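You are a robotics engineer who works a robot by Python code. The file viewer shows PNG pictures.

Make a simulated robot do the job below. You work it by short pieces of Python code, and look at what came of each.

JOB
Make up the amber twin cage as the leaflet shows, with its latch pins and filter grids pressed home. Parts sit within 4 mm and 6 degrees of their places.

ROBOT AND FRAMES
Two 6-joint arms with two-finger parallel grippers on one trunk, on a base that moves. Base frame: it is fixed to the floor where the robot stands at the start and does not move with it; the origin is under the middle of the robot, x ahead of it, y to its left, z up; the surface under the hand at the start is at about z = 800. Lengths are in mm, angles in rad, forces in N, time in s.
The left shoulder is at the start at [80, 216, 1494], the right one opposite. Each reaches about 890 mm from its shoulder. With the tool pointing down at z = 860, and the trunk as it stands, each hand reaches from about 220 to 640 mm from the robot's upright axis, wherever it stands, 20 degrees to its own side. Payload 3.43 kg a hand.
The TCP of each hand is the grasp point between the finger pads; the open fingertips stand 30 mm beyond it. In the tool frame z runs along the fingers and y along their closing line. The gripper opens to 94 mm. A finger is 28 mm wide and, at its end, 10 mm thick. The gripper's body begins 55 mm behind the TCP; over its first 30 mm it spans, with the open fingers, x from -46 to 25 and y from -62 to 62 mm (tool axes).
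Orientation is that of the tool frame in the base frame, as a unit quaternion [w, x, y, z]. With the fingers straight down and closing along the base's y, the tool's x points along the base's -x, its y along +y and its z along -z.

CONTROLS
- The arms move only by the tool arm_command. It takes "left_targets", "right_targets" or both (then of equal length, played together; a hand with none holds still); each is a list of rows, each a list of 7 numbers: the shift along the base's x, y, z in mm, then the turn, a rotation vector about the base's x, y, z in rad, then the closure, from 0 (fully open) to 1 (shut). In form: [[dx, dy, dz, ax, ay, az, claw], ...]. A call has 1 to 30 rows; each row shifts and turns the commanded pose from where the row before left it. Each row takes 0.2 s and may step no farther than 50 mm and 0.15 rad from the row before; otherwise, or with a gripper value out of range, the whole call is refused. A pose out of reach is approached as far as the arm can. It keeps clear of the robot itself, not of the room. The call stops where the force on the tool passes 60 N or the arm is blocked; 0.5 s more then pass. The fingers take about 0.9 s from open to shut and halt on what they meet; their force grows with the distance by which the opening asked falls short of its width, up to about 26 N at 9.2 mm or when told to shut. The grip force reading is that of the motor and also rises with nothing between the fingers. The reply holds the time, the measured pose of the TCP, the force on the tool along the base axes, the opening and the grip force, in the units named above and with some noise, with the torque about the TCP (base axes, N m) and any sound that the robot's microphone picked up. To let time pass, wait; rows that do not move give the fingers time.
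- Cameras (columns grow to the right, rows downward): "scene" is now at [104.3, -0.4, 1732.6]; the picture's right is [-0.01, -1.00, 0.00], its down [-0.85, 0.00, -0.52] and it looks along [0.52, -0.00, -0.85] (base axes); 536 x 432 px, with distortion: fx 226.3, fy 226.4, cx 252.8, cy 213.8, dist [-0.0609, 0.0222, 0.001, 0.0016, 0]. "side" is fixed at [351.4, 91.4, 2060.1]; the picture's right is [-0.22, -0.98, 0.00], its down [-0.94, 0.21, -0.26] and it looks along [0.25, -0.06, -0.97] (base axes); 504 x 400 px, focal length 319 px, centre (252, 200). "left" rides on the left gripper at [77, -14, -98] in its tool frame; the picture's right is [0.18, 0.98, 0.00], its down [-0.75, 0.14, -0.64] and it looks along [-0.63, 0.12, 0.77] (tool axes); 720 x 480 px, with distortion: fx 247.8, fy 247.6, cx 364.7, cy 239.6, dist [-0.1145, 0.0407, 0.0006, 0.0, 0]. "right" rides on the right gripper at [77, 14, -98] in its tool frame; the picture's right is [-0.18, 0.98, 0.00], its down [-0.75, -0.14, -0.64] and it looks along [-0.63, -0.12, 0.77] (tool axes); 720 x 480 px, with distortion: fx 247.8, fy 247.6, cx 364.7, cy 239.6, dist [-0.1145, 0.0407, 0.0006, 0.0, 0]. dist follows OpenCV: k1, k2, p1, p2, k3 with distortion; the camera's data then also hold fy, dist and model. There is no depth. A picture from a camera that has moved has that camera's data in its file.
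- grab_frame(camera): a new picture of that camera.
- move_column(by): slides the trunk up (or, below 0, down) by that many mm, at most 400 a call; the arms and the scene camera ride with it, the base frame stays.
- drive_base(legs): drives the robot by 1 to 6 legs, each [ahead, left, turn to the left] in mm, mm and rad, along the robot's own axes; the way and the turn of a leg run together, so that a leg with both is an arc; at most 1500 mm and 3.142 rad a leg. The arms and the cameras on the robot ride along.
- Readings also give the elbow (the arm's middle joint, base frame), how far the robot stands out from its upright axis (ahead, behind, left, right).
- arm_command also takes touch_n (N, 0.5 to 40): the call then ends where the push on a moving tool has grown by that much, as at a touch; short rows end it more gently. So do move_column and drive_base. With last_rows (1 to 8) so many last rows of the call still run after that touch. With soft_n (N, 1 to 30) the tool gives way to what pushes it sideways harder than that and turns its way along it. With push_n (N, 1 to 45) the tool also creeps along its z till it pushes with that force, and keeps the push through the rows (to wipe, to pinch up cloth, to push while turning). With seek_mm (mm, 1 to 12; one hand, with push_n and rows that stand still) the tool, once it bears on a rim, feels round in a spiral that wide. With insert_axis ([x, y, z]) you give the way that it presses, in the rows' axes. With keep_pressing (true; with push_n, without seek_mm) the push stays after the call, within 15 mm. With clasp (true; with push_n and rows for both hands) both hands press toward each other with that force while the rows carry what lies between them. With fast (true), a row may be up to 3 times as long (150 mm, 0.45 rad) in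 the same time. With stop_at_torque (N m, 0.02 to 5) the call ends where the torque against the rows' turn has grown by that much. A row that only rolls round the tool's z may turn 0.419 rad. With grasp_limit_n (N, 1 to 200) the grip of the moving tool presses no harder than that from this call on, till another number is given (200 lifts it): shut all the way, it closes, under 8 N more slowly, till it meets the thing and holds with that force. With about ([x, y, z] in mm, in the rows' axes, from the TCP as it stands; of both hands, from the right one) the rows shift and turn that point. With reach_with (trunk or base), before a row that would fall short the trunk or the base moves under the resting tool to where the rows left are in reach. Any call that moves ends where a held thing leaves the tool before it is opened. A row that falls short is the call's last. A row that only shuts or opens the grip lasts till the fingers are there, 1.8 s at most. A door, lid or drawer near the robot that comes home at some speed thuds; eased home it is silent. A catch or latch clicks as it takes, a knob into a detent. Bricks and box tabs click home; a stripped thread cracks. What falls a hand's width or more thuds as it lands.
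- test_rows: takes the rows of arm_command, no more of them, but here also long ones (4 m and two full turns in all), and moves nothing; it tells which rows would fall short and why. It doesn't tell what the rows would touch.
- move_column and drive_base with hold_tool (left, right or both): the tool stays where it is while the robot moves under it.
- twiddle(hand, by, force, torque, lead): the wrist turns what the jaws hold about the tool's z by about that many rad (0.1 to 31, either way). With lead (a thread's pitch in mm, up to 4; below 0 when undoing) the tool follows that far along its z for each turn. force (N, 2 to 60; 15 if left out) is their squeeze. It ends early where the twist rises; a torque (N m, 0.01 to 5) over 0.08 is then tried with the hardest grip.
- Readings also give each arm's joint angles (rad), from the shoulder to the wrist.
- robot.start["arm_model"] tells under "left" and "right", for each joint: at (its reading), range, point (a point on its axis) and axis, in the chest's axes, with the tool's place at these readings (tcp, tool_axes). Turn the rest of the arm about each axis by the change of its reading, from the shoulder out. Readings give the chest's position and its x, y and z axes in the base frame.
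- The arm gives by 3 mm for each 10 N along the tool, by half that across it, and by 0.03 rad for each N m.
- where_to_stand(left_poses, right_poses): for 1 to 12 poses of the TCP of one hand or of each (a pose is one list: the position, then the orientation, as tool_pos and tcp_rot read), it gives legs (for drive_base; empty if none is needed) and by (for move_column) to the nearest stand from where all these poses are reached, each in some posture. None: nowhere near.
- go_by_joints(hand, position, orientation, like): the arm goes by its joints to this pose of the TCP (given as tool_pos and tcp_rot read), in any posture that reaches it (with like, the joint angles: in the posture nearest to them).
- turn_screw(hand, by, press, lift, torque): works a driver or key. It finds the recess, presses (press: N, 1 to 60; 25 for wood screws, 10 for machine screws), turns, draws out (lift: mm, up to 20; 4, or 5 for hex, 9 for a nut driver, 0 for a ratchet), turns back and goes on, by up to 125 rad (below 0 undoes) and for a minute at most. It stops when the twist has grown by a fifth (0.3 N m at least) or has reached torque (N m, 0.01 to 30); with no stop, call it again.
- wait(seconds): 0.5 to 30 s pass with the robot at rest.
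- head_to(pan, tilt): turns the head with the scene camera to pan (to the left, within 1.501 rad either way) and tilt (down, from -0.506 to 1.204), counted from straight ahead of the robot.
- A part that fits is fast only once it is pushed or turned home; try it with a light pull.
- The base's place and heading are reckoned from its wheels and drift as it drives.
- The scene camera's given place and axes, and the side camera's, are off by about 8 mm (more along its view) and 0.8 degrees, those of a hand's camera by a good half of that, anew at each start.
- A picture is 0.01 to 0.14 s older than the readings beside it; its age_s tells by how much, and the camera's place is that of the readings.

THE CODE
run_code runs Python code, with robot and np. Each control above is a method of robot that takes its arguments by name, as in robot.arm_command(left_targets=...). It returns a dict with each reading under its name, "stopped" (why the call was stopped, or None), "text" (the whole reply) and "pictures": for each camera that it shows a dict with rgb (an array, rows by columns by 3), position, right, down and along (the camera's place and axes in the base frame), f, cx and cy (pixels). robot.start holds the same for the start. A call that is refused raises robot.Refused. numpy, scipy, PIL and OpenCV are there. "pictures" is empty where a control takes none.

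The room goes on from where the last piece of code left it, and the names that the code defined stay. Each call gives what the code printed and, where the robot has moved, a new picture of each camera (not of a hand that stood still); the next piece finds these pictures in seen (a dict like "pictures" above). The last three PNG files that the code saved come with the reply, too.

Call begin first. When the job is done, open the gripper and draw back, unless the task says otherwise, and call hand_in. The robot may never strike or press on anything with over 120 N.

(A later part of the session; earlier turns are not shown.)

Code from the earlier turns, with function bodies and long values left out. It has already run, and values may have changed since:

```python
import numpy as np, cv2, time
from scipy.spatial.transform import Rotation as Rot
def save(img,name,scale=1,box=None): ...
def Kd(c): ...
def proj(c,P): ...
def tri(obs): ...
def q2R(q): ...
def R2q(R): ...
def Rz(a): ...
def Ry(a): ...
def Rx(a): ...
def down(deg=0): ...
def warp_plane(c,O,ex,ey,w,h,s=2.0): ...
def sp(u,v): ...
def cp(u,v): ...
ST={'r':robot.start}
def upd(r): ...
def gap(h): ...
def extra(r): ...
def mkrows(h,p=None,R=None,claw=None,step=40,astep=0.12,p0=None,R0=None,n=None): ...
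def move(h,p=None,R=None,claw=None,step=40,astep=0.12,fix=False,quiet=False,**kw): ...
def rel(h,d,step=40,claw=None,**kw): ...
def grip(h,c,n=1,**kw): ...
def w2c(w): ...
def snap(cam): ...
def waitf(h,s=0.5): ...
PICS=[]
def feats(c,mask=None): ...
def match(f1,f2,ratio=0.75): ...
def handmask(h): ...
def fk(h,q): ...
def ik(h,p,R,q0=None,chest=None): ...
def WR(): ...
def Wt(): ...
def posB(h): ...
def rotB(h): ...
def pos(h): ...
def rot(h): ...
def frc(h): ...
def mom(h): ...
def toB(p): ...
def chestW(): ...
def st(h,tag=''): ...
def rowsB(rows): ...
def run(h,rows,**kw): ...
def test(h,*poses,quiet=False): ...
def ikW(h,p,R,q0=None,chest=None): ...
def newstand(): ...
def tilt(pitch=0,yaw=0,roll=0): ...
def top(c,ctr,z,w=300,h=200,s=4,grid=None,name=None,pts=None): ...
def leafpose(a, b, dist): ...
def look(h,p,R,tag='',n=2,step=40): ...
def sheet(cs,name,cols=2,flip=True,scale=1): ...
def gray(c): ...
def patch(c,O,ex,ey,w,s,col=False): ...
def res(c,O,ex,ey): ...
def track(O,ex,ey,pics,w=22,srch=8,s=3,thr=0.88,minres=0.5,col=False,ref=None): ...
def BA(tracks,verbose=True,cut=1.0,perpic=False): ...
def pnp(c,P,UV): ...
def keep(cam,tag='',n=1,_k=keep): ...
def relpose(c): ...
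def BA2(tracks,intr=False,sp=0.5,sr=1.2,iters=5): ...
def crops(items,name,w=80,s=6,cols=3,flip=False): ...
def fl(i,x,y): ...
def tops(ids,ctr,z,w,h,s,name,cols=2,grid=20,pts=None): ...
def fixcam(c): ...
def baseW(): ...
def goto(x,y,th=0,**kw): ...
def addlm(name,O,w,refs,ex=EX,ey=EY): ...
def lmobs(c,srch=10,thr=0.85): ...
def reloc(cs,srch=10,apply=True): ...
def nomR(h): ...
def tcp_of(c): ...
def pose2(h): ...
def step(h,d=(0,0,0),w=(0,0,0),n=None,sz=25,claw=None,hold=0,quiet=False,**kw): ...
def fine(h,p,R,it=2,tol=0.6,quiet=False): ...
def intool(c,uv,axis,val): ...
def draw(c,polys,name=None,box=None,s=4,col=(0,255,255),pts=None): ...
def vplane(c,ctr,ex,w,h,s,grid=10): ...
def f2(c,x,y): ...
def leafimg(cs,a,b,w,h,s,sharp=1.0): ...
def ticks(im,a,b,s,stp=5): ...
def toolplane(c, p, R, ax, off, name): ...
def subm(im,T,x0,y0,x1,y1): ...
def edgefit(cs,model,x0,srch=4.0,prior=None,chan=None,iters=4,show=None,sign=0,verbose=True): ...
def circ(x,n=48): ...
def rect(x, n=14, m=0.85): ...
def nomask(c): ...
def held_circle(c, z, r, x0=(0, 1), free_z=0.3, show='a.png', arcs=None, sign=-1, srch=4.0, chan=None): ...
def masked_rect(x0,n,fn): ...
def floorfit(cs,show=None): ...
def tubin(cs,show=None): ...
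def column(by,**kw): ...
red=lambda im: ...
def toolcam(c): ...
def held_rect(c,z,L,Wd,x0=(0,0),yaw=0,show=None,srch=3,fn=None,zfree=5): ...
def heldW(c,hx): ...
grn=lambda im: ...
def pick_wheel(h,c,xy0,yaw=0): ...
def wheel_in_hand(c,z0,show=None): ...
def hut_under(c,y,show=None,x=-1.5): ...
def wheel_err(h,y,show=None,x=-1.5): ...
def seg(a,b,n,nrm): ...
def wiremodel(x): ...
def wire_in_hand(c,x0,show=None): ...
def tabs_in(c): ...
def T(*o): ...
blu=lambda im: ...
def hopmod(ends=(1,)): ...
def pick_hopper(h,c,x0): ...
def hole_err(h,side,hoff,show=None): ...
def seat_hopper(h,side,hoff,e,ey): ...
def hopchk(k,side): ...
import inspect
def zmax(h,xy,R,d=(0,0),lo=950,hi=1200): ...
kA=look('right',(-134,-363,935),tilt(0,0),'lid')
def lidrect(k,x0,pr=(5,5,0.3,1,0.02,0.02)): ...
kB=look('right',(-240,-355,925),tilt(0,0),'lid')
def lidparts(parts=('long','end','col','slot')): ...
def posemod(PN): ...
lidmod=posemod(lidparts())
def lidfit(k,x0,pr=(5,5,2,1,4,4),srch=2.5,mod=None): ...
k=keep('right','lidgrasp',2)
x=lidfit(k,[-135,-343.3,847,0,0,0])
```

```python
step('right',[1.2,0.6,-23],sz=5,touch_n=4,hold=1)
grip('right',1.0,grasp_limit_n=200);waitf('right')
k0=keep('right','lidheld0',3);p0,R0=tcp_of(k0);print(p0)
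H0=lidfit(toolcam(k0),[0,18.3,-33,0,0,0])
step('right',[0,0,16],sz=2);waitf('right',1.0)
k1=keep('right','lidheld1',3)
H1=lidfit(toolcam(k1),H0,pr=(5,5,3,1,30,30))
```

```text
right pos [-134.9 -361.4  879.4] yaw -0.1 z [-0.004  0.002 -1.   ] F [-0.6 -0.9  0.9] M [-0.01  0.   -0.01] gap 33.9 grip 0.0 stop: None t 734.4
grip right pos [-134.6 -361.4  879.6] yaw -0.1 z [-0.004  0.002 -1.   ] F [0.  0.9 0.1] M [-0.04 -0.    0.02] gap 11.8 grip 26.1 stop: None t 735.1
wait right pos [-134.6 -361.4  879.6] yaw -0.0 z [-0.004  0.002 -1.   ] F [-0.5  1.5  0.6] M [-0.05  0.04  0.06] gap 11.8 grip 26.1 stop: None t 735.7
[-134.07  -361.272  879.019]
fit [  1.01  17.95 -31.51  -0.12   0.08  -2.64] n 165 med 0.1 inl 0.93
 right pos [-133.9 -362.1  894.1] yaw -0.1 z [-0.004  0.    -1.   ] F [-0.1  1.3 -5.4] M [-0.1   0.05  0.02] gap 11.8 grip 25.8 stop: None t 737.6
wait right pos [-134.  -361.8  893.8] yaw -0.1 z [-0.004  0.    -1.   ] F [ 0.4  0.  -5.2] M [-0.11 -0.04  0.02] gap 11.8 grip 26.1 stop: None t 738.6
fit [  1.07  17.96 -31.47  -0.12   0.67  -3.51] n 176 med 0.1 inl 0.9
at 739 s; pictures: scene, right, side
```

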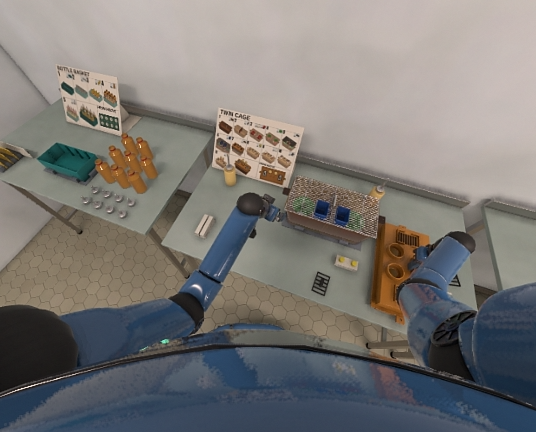

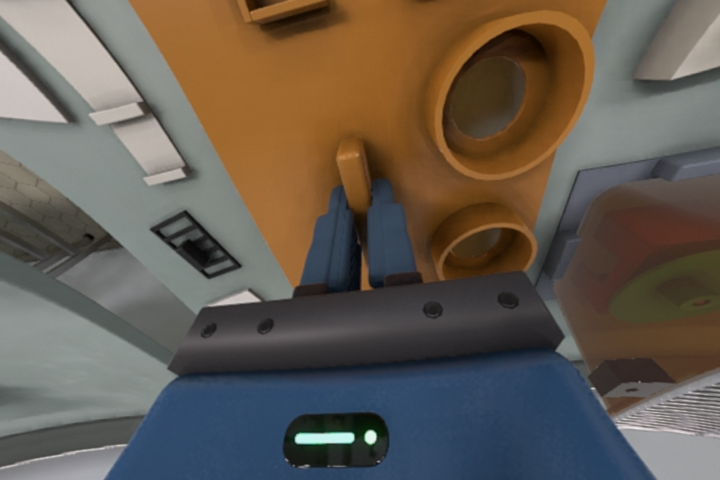

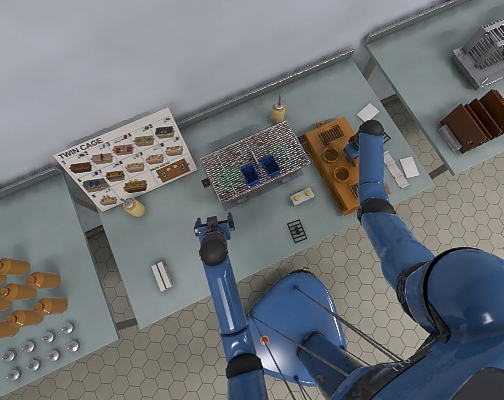

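```python
move('left',(-230,310,1050),tilt(40,-15),quiet=True)
print(test('right',((-134,-372,950),tilt(0,0)),((-134,-372,1070),tilt(0,0)),((-130,-372,1070),tilt(0,-45)),((-120,-360,1070),tilt(0,-90)),((-70,-180,1070),tilt(0,-90)),((-19,0,1070),tilt(0,-90)),((-19,0,1005),tilt(0,-90))))
move('right',(-134,-372,930),tilt(0,0),step=8,quiet=True)
move('right',(-134,-372,1070),tilt(0,0),step=12);waitf('right')
k1=keep('right','lidheld',3)
H1=lidfit(toolcam(k1),H1,pr=(5,5,3,1,30,30))
```

```text
right 11 rows: every row is in reach
True
 right pos [-133.6 -372.4 1070.5] yaw -0.2 z [-0.004  0.    -1.   ] F [-0.1  0.  -5.3] M [-0.12  0.05  0.  ] gap 11.8 grip 26.1 stop: None t 743.9
wait right pos [-133.  -372.5 1069.9] yaw -0.2 z [-0.004  0.    -1.   ] F [ 0.4  0.9 -4.8] M [-0.09  0.03  0.02] gap 11.8 grip 26.5 stop: None t 744.4
fit [  1.07  18.01 -31.49  -0.15   0.62  -3.26] n 187 med 0.09 inl 0.92
at 744 s; pictures: scene, right, left, side
```

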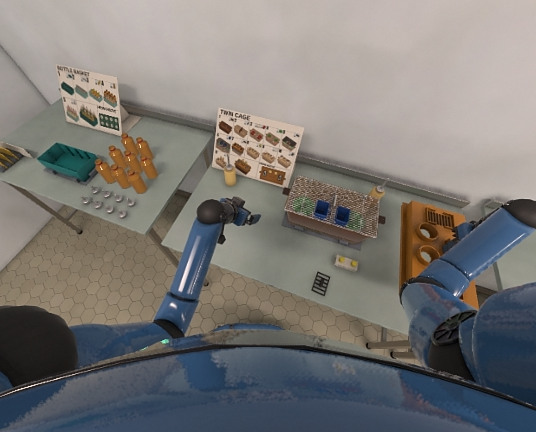

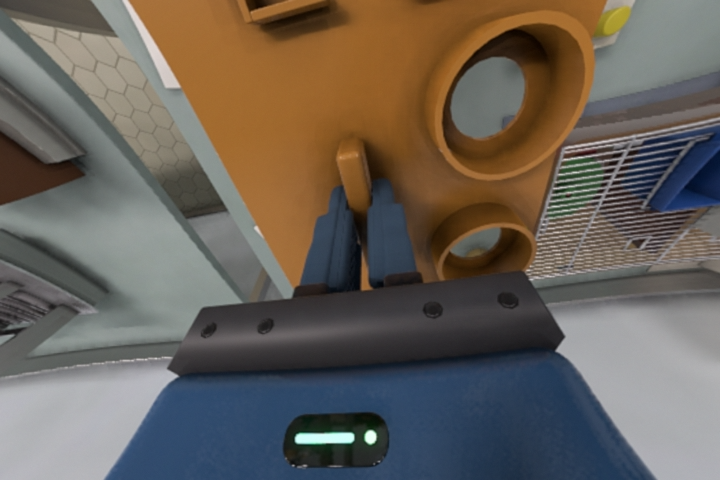

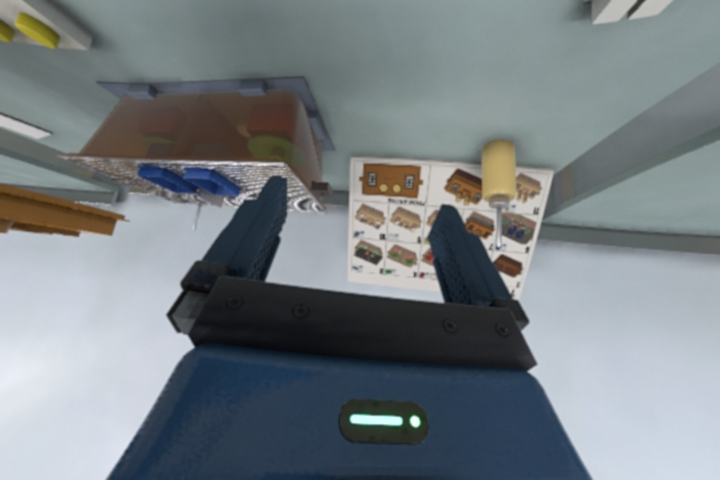

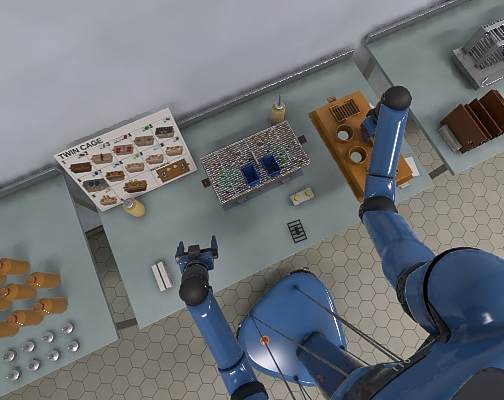

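```python
print(ST['r']['right_elbow'])
move('right',(-120,-360,1071),tilt(0,-90),step=10,astep=0.055);waitf('right')
k1=keep('right','lidheld',2)
H1=lidfit(toolcam(k1),H1,pr=(5,5,3,1,30,30))
print(ST['r']['right_elbow'],ST['r']['right_joint angles'])
```

```text
[464.5, -288.6, 1192.1]
 right pos [-122.2 -360.6 1070.5] yaw -90.0 z [-0.008 -0.006 -1.   ] F [ 0.5 -0.4 -5.4] M [ 0.01  0.11 -0.01] gap 11.8 grip 26.3 stop: None t 751.4
wait right pos [-122.3 -362.3 1070.7] yaw -90.0 z [-0.008 -0.006 -1.   ] F [-0.6 -0.2 -5.7] M [-0.01  0.09  0.01] gap 11.8 grip 26.0 stop: None t 751.9
fit [  1.08  18.   -31.54  -0.16  -0.26  -2.84] n 193 med 0.13 inl 0.91
[469.2, -283.4, 1195.9] [0.922, 0.532, 0.0, 1.412, -0.007, -1.948, 0.988]
at 752 s; pictures: scene, right, side
```

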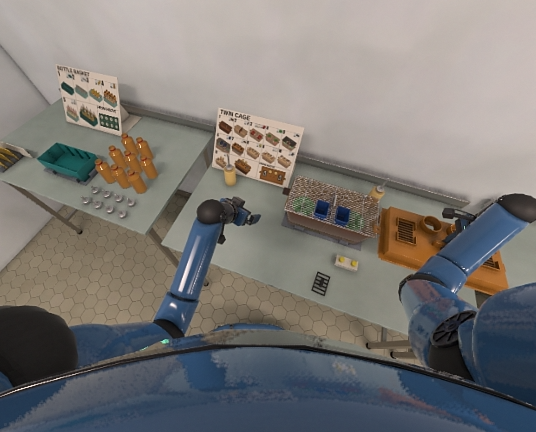

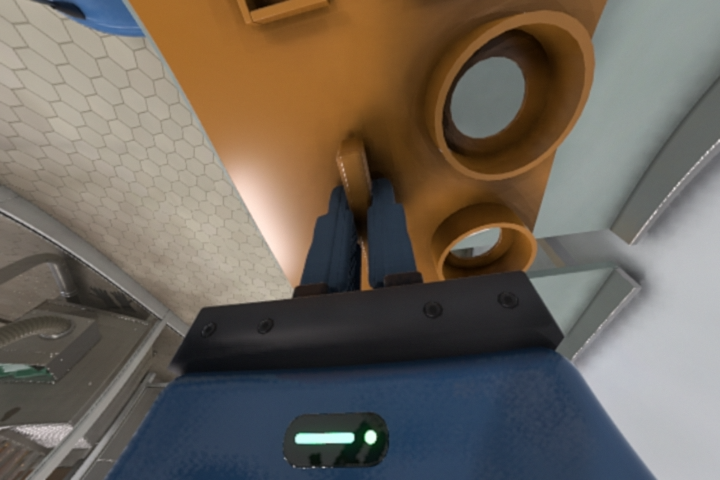

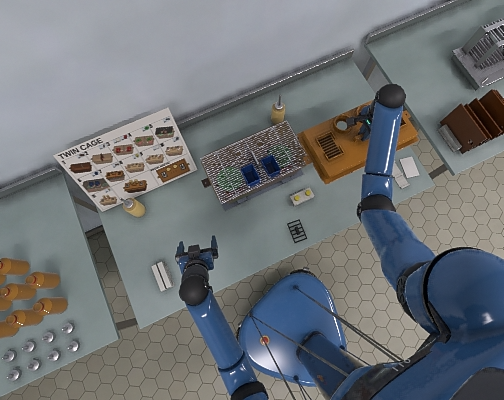

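```python
if pos('right')[2]>1064 and abs(H1[4])<20 and abs(H1[5])<20:
    move('right',(-19.5,1.3,1071),tilt(0,-90),step=14);waitf('right')
    k1=keep('right','lidheld',2)
    H1=lidfit(toolcam(k1),H1,pr=(5,5,3,1,30,30))
    print(heldW(k1,H1))
```

```text
right pos [ -17.5    3.5 1071.9] yaw -90.1 z [-0.001  0.007 -1.   ] F [-0.1 -0.6 -5.5] M [0.04 0.1  0.03] gap 11.8 grip 26.0 stop: None t 757.8
wait right pos [ -17.7    3.3 1071.8] yaw -90.1 z [-0.003  0.008 -1.   ] F [-0.3  0.8 -5.9] M [-0.01  0.1   0.03] gap 11.8 grip 25.9 stop: None t 758.3
fit [  1.04  18.   -31.36  -0.18  -1.55  -3.99] n 193 med 0.1 inl 0.91
(array([  -0.758,    0.267, 1038.898]), array([[-0.004,  1.   , -0.   ],
       [-1.   , -0.004, -0.007],
       [-0.007,  0.   ,  1.   ]]))
at 758 s; pictures: scene, right, side
```

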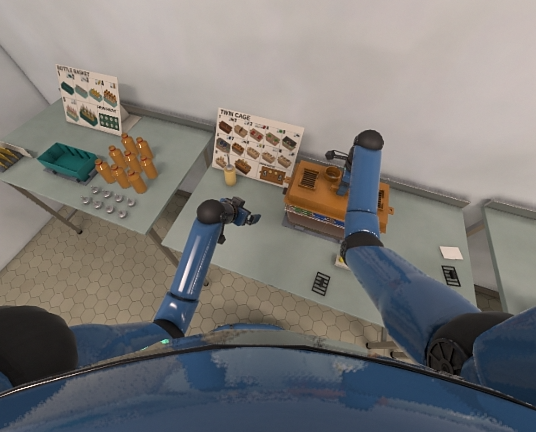

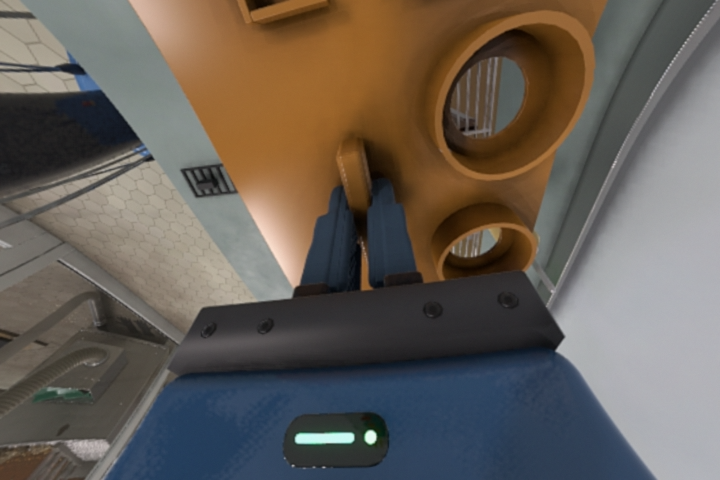

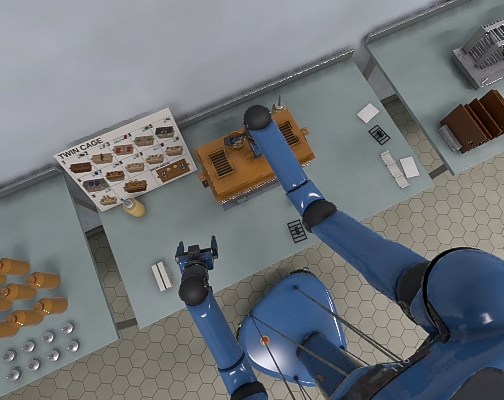

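```python
p,R=pose2('right');Rt=tilt(0,-90)
step('right',[-0.8,-0.5,-36],w=Rot.from_matrix(Rt@R.T).as_rotvec(),sz=5,touch_n=4,hold=2)
kl=look('left',(-140,290,965),tilt(55,-40),'lidgap',n=3)
k1=keep('right','lidheld',2);print(heldW(k1,H1))
sheet([kl],'a.png',cols=1,scale=2)
```

```text
right pos [ -19.1    2.7 1034.4] yaw -90.1 z [-0.003  0.    -1.   ] F [ 1.1 -0.1 -5.9] M [-0.02  0.08 -0.01] gap 11.8 grip 26.3 stop: None t 760.6
(array([  -1.733,    1.287, 1002.532]), array([[-0.006,  1.   ,  0.005],
       [-1.   , -0.006,  0.001],
       [ 0.001, -0.005,  1.   ]]))
at 763 s; pictures: scene, right, left, side, a.png
```

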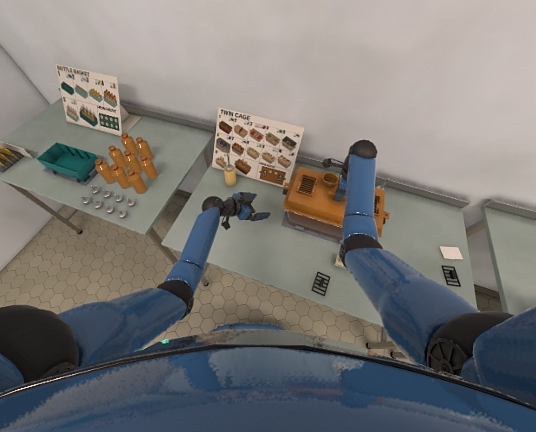

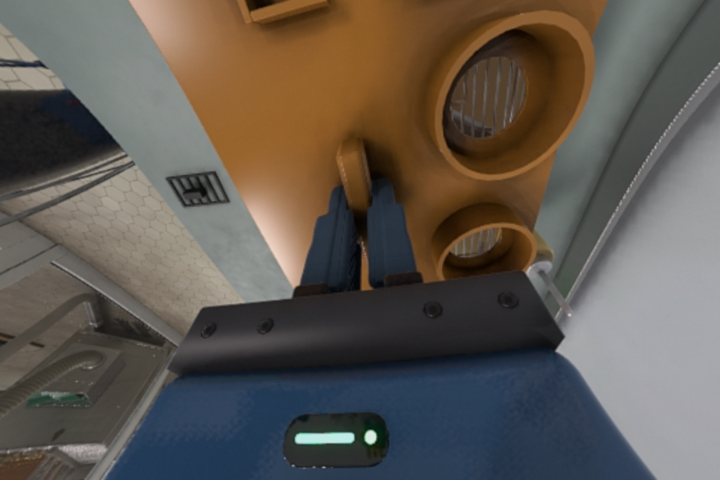

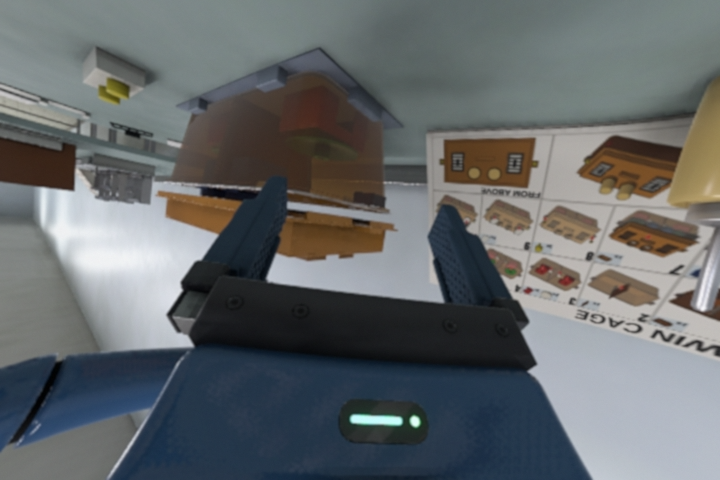

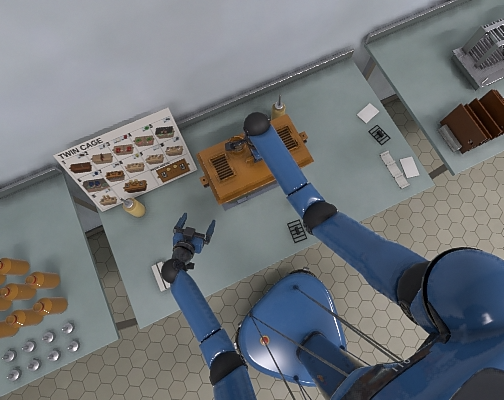

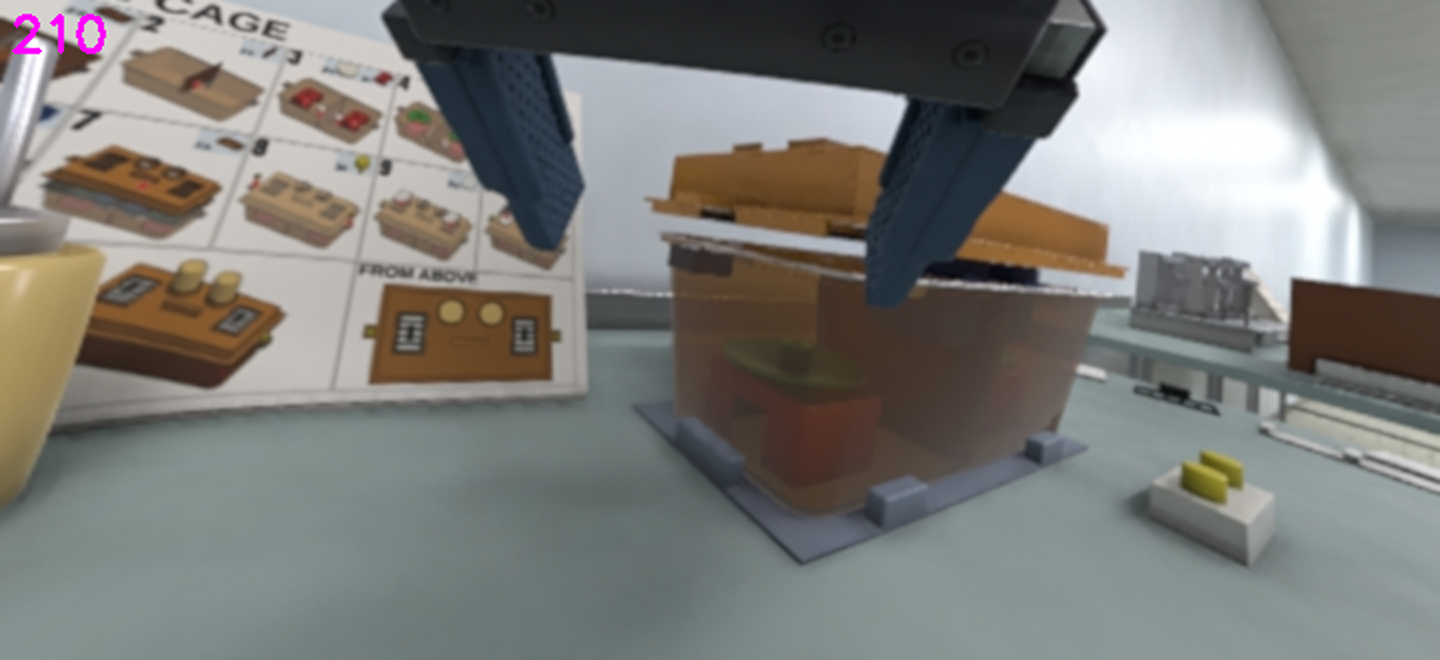

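```python
def box4(cx,cy,z,hx,hy,yaw=0):
    P=np.array([[hx,hy,0],[-hx,hy,0],[-hx,-hy,0],[hx,-hy,0],[hx,hy,0]],float);return P@Rz(np.radians(yaw)).T+[cx,cy,z]
def lidlines(c0,M):
    L=[box4(0,0,-36.3,192.5,107.5),box4(0,0,0,177.3,93.25),box4(-202.5,0,-35.3,12,15),box4(202.5,0,-35.3,12,15)]
    return [l@M.T+c0 for l in L]
c0,M=heldW(k1,H1)
tubl=[box4(0.3,-0.5,941.5,100.8,183.5),box4(-1.5,202.5,938.9,15,11.5)]
im=draw(kl,lidlines(c0,M)+tubl,box=(140,160,420,270),s=6)
im0=draw(kl,[],box=(140,160,420,270),s=6)
save(np.vstack([im0[::-1,::-1],im[::-1,::-1]]),'a.png')
```

```text
at 763 s; pictures: a.png
```

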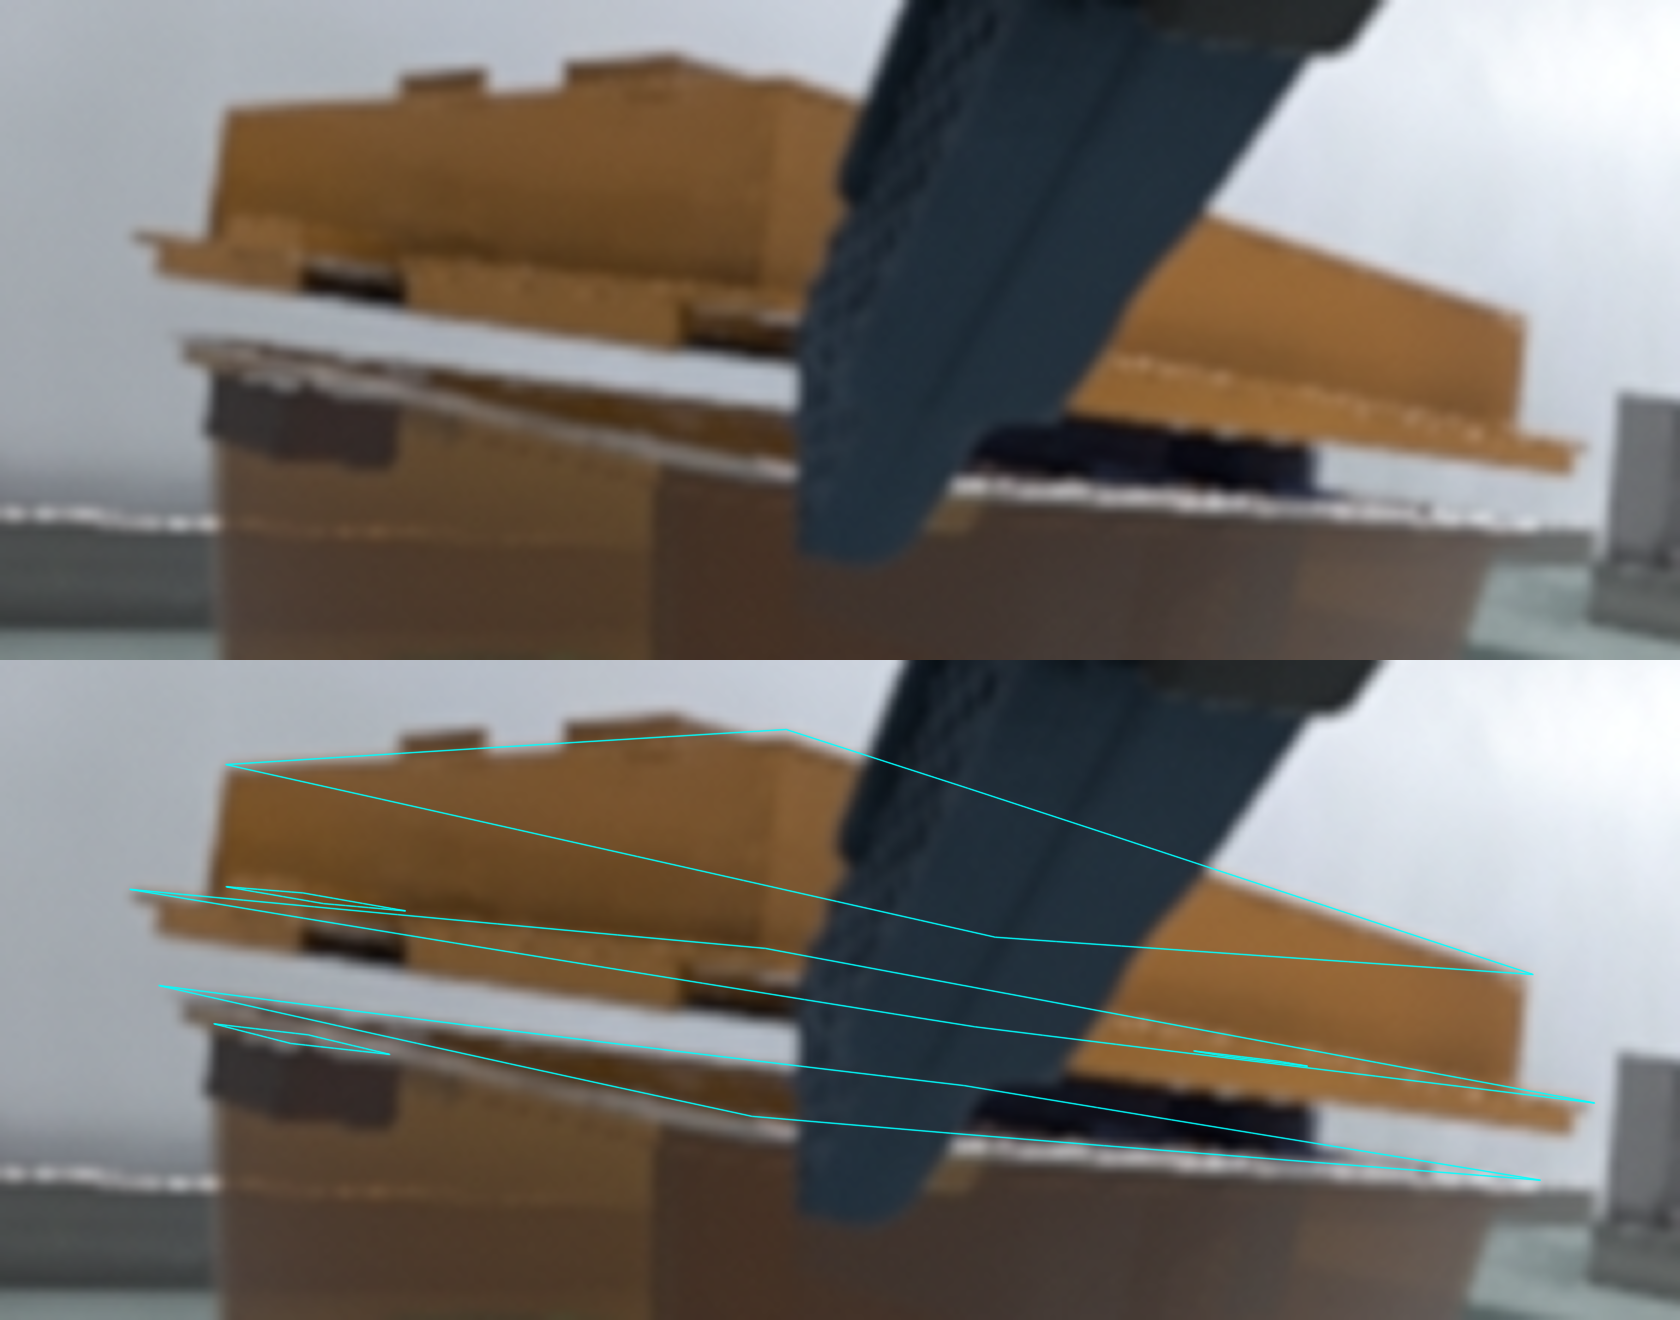

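```python
step('right',[0.5,-1.2,-8],w=[0,0,0.005],sz=3,touch_n=3,hold=2)
kl=look('left',(-160,205,965),tilt(55,-8),'lidgap',n=3)
k1=keep('right','lidheld',2);c0,M=heldW(k1,H1);print(c0,M)
u=proj(kl,[-50,190,950]).astype(int);bx=(u[0]-110,u[1]-55,u[0]+110,u[1]+45)
im=draw(kl,lidlines(c0,M)+tubl,box=bx,s=7)
im0=draw(kl,[],box=bx,s=7)
save(np.vstack([im0[::-1,::-1],im[::-1,::-1]]),'a.png')
```

```text
right pos [ -18.9   -0.3 1026.6] yaw -90.1 z [-0.003  0.    -1.   ] F [-0.3  0.5 -5. ] M [0.01 0.09 0.04] gap 11.8 grip 26.1 stop: None t 764.2
[ -0.056   0.234 996.123] [[-0.005  1.     0.004]
 [-1.    -0.005  0.001]
 [ 0.001 -0.004  1.   ]]
at 766 s; pictures: scene, right, left, side, a.png
```

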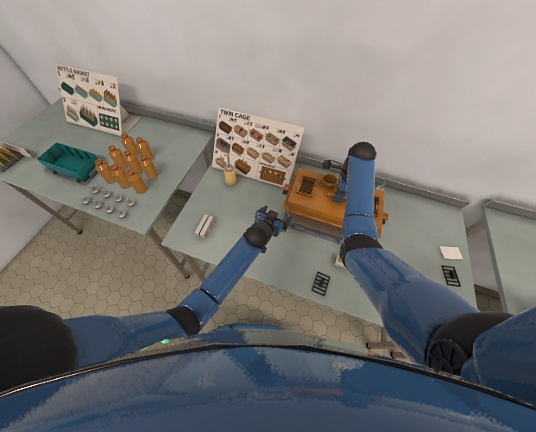

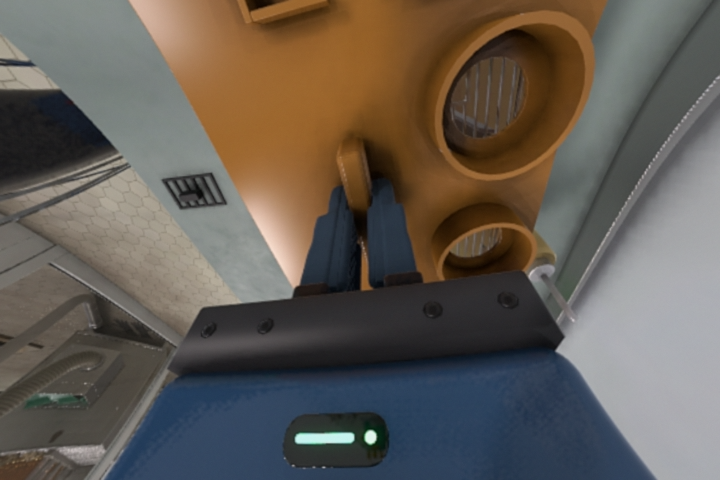

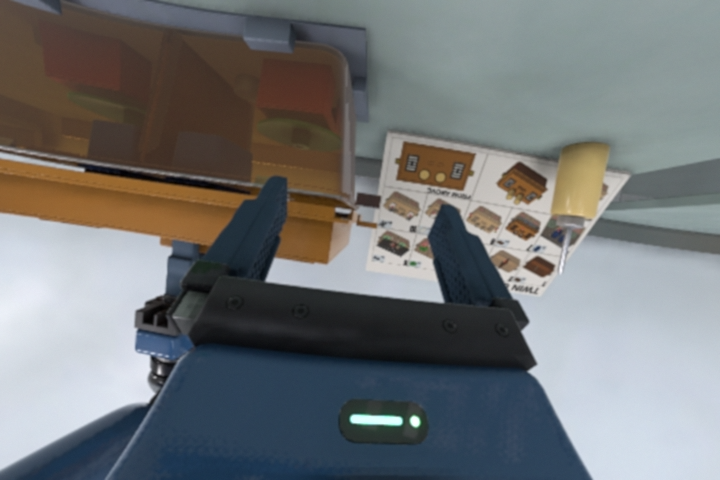

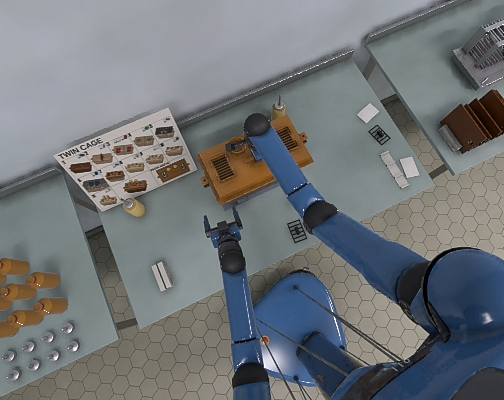

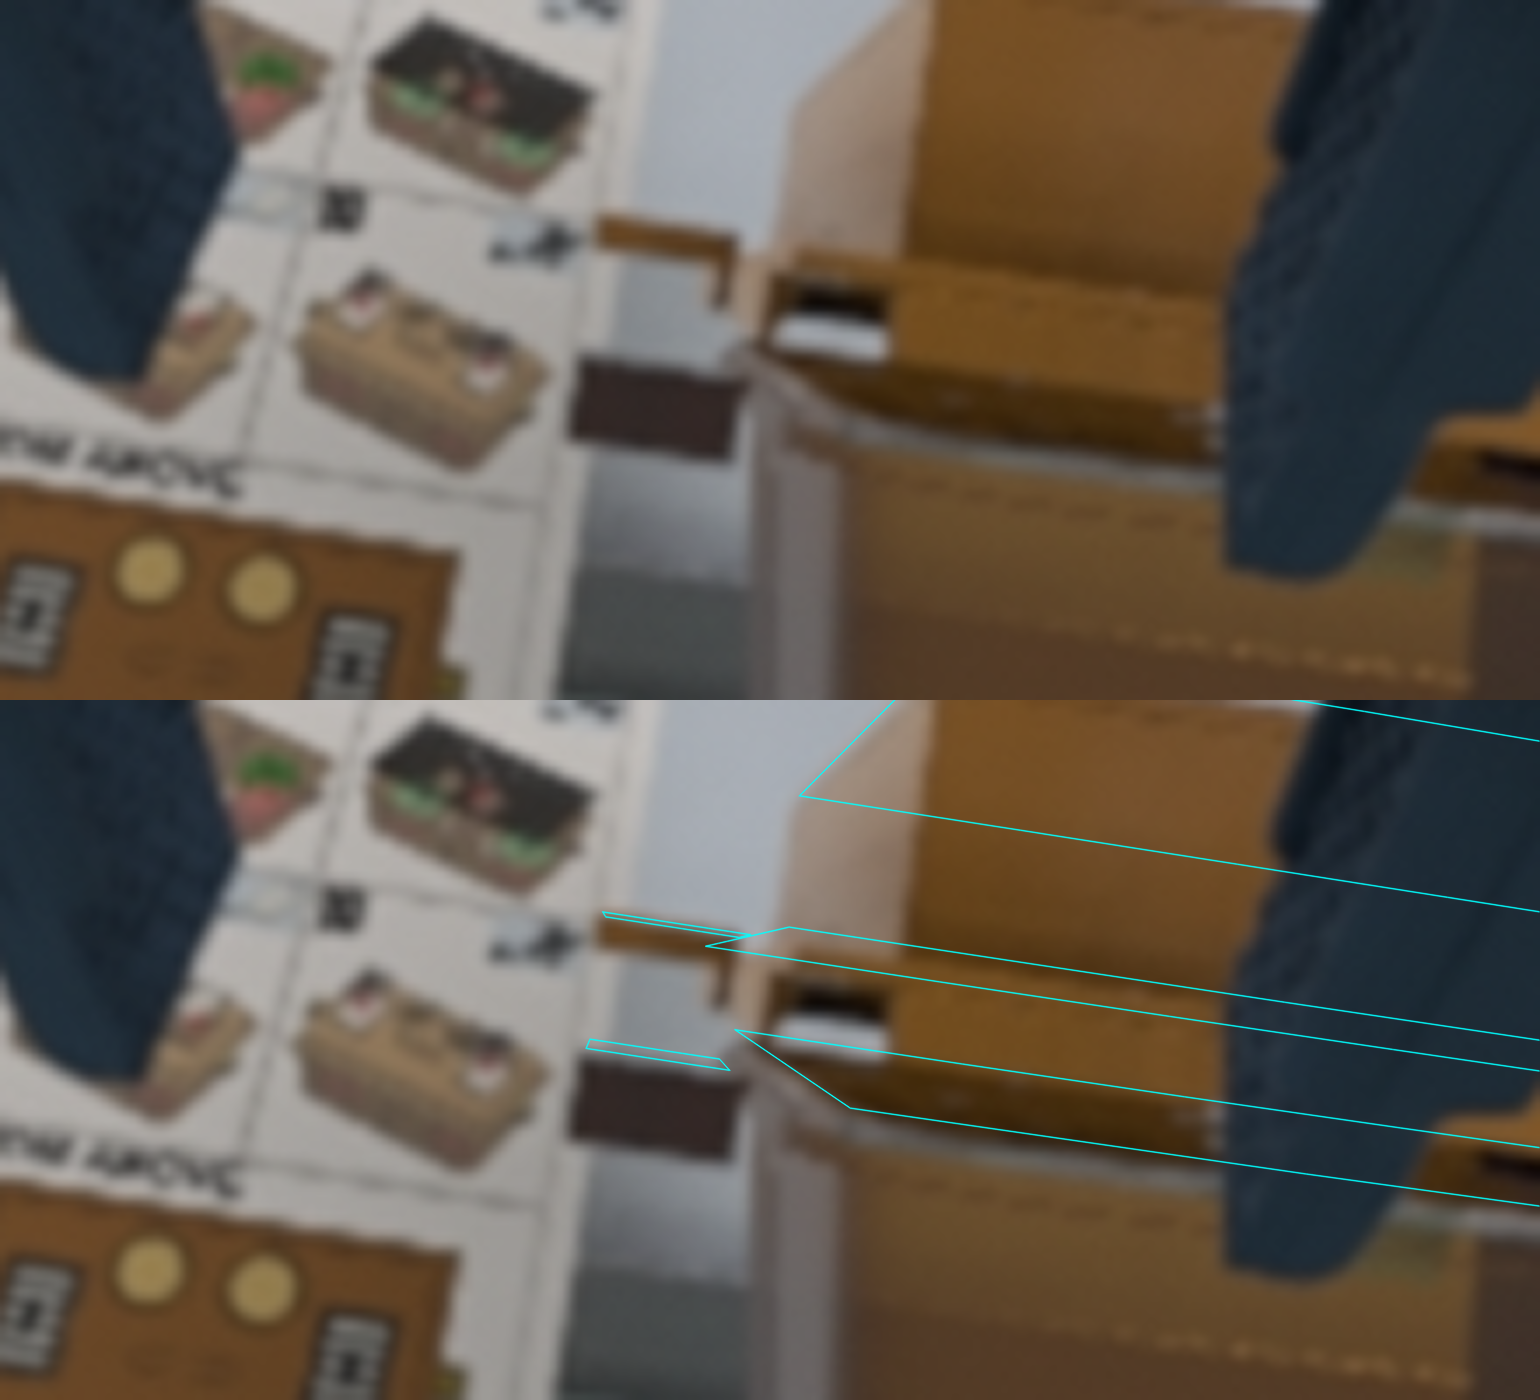

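```python
r=step('right',[-0.3,0,-19],w=[0,0,0.003],sz=1,touch_n=4);waitf('right')
kl=keep('left','lidgap',3)
k1=keep('right','lidheld',2);H2=lidfit(toolcam(k1),H1,pr=(5,5,3,1,30,30));c0,M=heldW(k1,H2);print(c0,M)
im0=draw(kl,[],box=bx,s=7);save(im0[::-1,::-1],'a.png')
```

```text
right pos [ -18.2    0.9 1012.4] yaw -90.1 z [ 0.002  0.004 -1.   ] F [-1.2  0.2 -4.4] M [-0.02  0.05  0.01] gap 11.8 grip 26.0 stop: stopped in row 19 (right hand): the force on the tool changed by as much as was asked; the commanded pose now lies on the row's line, as far along as the tool got t 770.4
   >> stopped in row 19 (right hand): the force on the tool changed by as much as was asked; the commanded pose now lies on the row's line, as far along as the tool got
wait right pos [ -18.2    0.9 1012.4] yaw -90.0 z [ 0.002  0.001 -1.   ] F [-2.  -0.7 -5. ] M [ 0.26  0.06 -0.2 ] gap 11.8 grip 25.6 stop: None t 770.9
fit [  1.1   17.97 -31.3   -0.26  -0.02  -4.59] n 190 med 0.12 inl 0.95
[ -1.16    0.061 980.772] [[-0.003  1.     0.002]
 [-1.    -0.003 -0.003]
 [-0.003 -0.002  1.   ]]
at 771 s; pictures: scene, right, side, a.png
```

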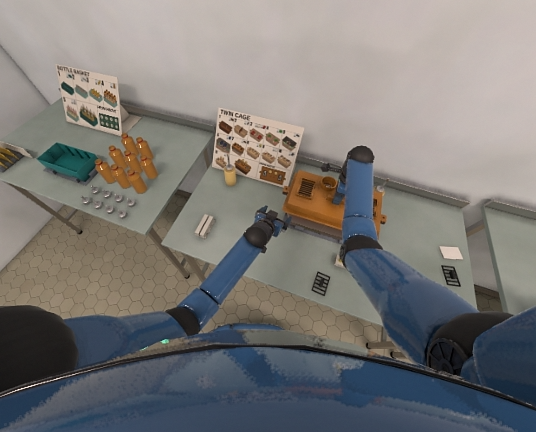

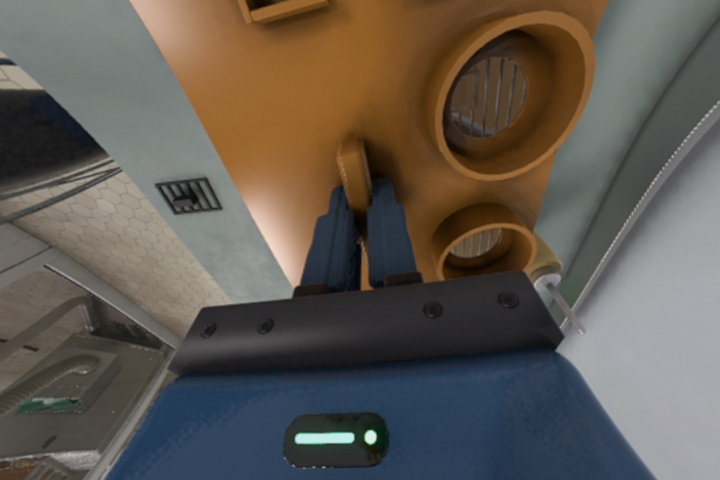

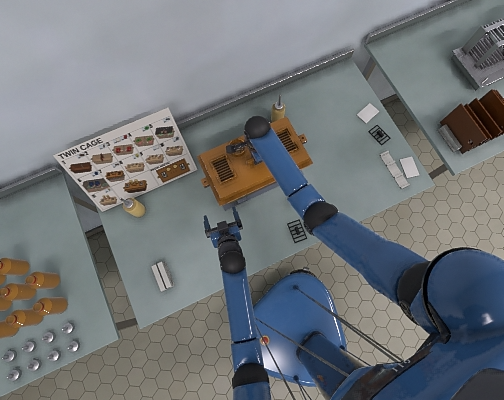

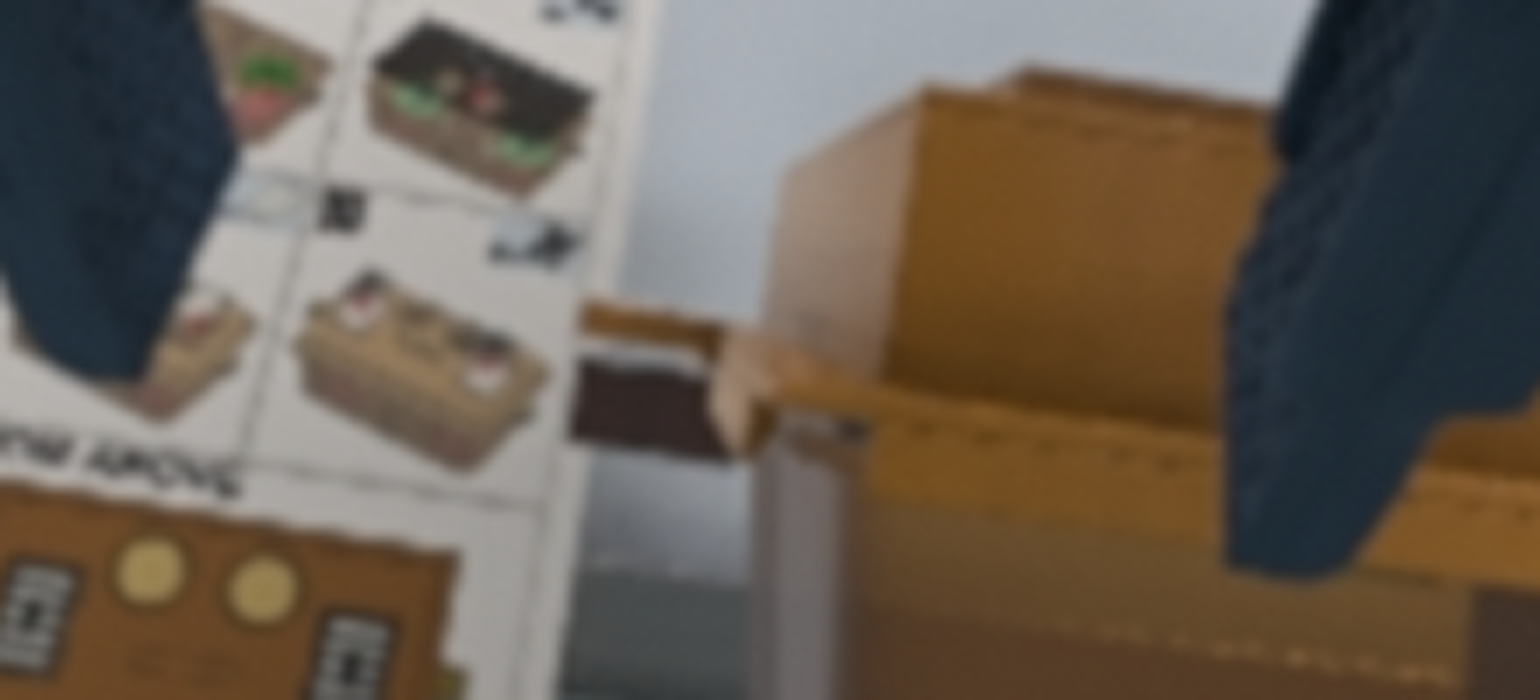

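```python
step('right',[-0.5,0,0],w=[0,0,-0.002],hold=2,quiet=True);waitf('right')
for i in range(4):
    r=step('right',[0,0,-1],hold=2,quiet=True);waitf('right',0.7)
    if frc('right')[2]>1: break
kl=keep('left','lidgap',3)
k1=keep('right','lidheld',2);H2=lidfit(toolcam(k1),H1,pr=(5,5,3,1,30,30));c0,M=heldW(k1,H2);print(c0,M)
im0=draw(kl,[],box=bx,s=7);save(im0[::-1,::-1],'a.png')
```

```text
wait right pos [ -18.6    0.8 1012.4] yaw -89.9 z [ 0.  0. -1.] F [-0.6 -0.2 -3.6] M [ 0.27  0.01 -0.18] gap 11.8 grip 25.8 stop: None t 772.4
wait right pos [ -18.6    0.8 1012.3] yaw -89.9 z [ 0.  0. -1.] F [-1.   0.1 -1.4] M [ 0.28  0.07 -0.03] gap 11.8 grip 25.8 stop: None t 773.8
wait right pos [ -18.6    0.8 1012.3] yaw -89.9 z [ 0.003 -0.    -1.   ] F [ 2.  -1.2  0.8] M [ 0.22  0.07 -0.03] gap 11.8 grip 25.8 stop: None t 775.2
wait right pos [ -19.1    1.7 1012.3] yaw -90.0 z [ 0.003 -0.    -1.   ] F [ 2.5 -0.6  3.7] M [ 0.22  0.11 -0.07] gap 11.8 grip 25.7 stop: None t 776.6
fit [  1.06  17.99 -31.31  -0.23  -1.02  -3.85] n 197 med 0.09 inl 0.94
[ -0.811  -0.23  980.716] [[-0.003  1.    -0.002]
 [-1.    -0.003 -0.003]
 [-0.003  0.002  1.   ]]
at 777 s; pictures: scene, side, a.png
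```

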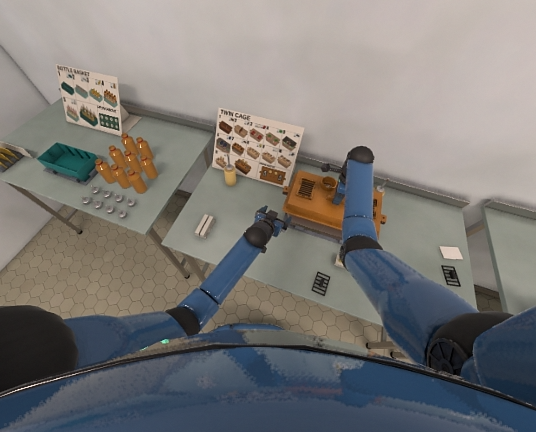

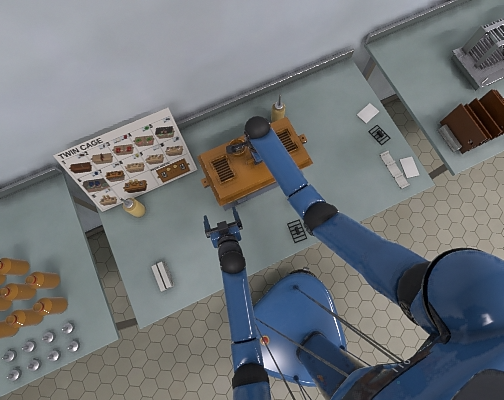

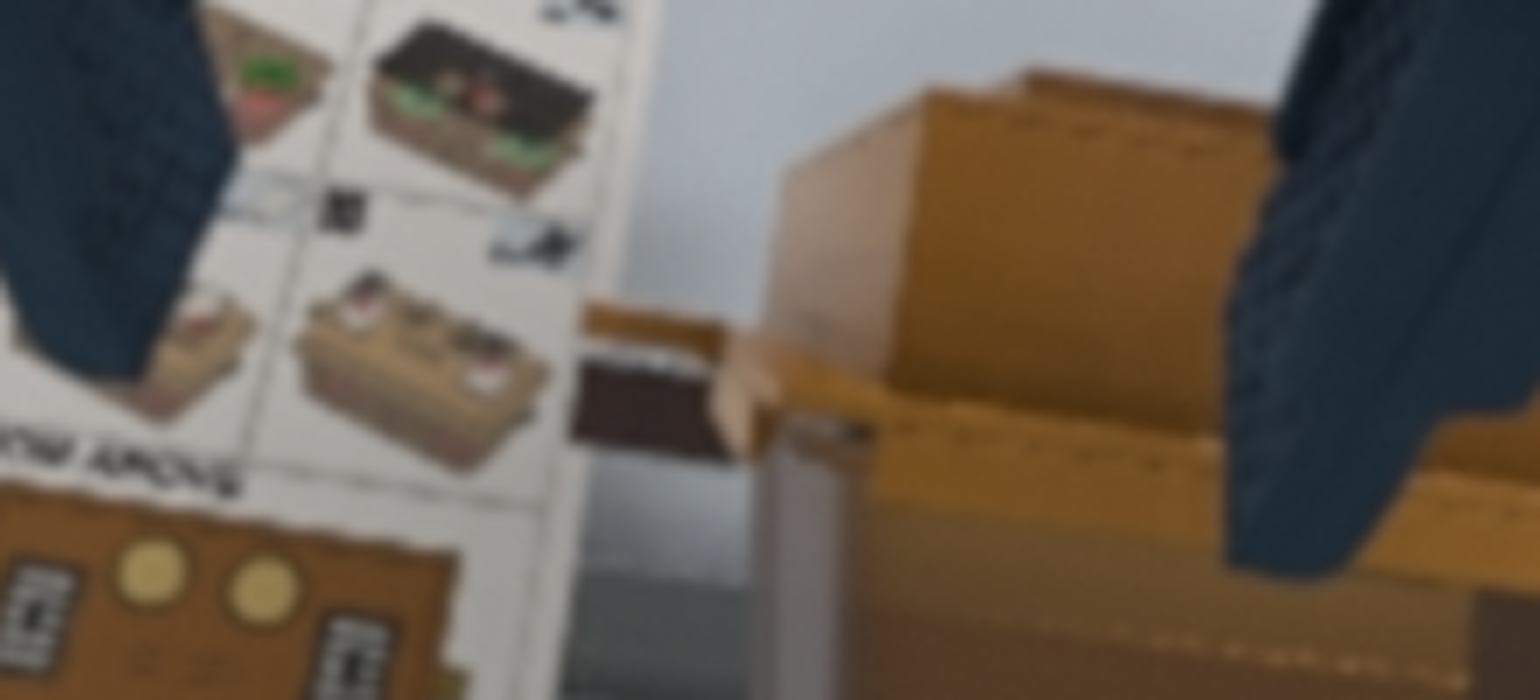

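```python
step('right',[0.4,0,1],hold=2,quiet=True);waitf('right')
grip('right',w2c(34));waitf('right')
step('right',[0,0,50],sz=8,touch_n=6);grip('right',0)
k1=keep('right','lidon',2);L1=lidfit(k1,[-1,0,980.7,-90,0,0])
kl=keep('left','lidgap',3)
im0=draw(kl,[],box=bx,s=7);save(im0[::-1,::-1],'a.png')
```

```text
wait right pos [ -19.1    1.7 1012.3] yaw -90.0 z [ 0.003 -0.    -1.   ] F [-0.5 -0.9 -0.3] M [ 0.24  0.07 -0.05] gap 11.8 grip 25.8 stop: None t 777.8
grip right pos [ -18.9    0.1 1013.4] yaw -90.0 z [ 0.  0. -1.] F [-0.1 -0.2  0.4] M [ 0.01 -0.02  0.01] gap 34.2 grip 0.1 stop: None t 779.4
wait right pos [ -19.1    0.2 1013.2] yaw -90.0 z [ 0.  0. -1.] F [-0.7 -0.2  0. ] M [0.   0.01 0.01] gap 34.2 grip 0.0 stop: None t 779.9
 right pos [ -18.1   -0.4 1059.4] yaw -90.0 z [ 0.003 -0.    -1.   ] F [-0.1 -0.5  0.1] M [ 0.    0.   -0.02] gap 34.2 grip 0.1 stop: None t 782.2
grip right pos [ -18.6    0.4 1059.1] yaw -90.1 z [ 0.004 -0.005 -1.   ] F [-0.5  0.5 -0.1] M [-0.02  0.   -0.02] gap 93.9 grip 0.0 stop: None t 783.2
fit [ -1.16  -0.59 980.56 -90.     0.23   1.87] n 152 med 0.11 inl 0.93
at 783 s; pictures: scene, right, side, a.png
```

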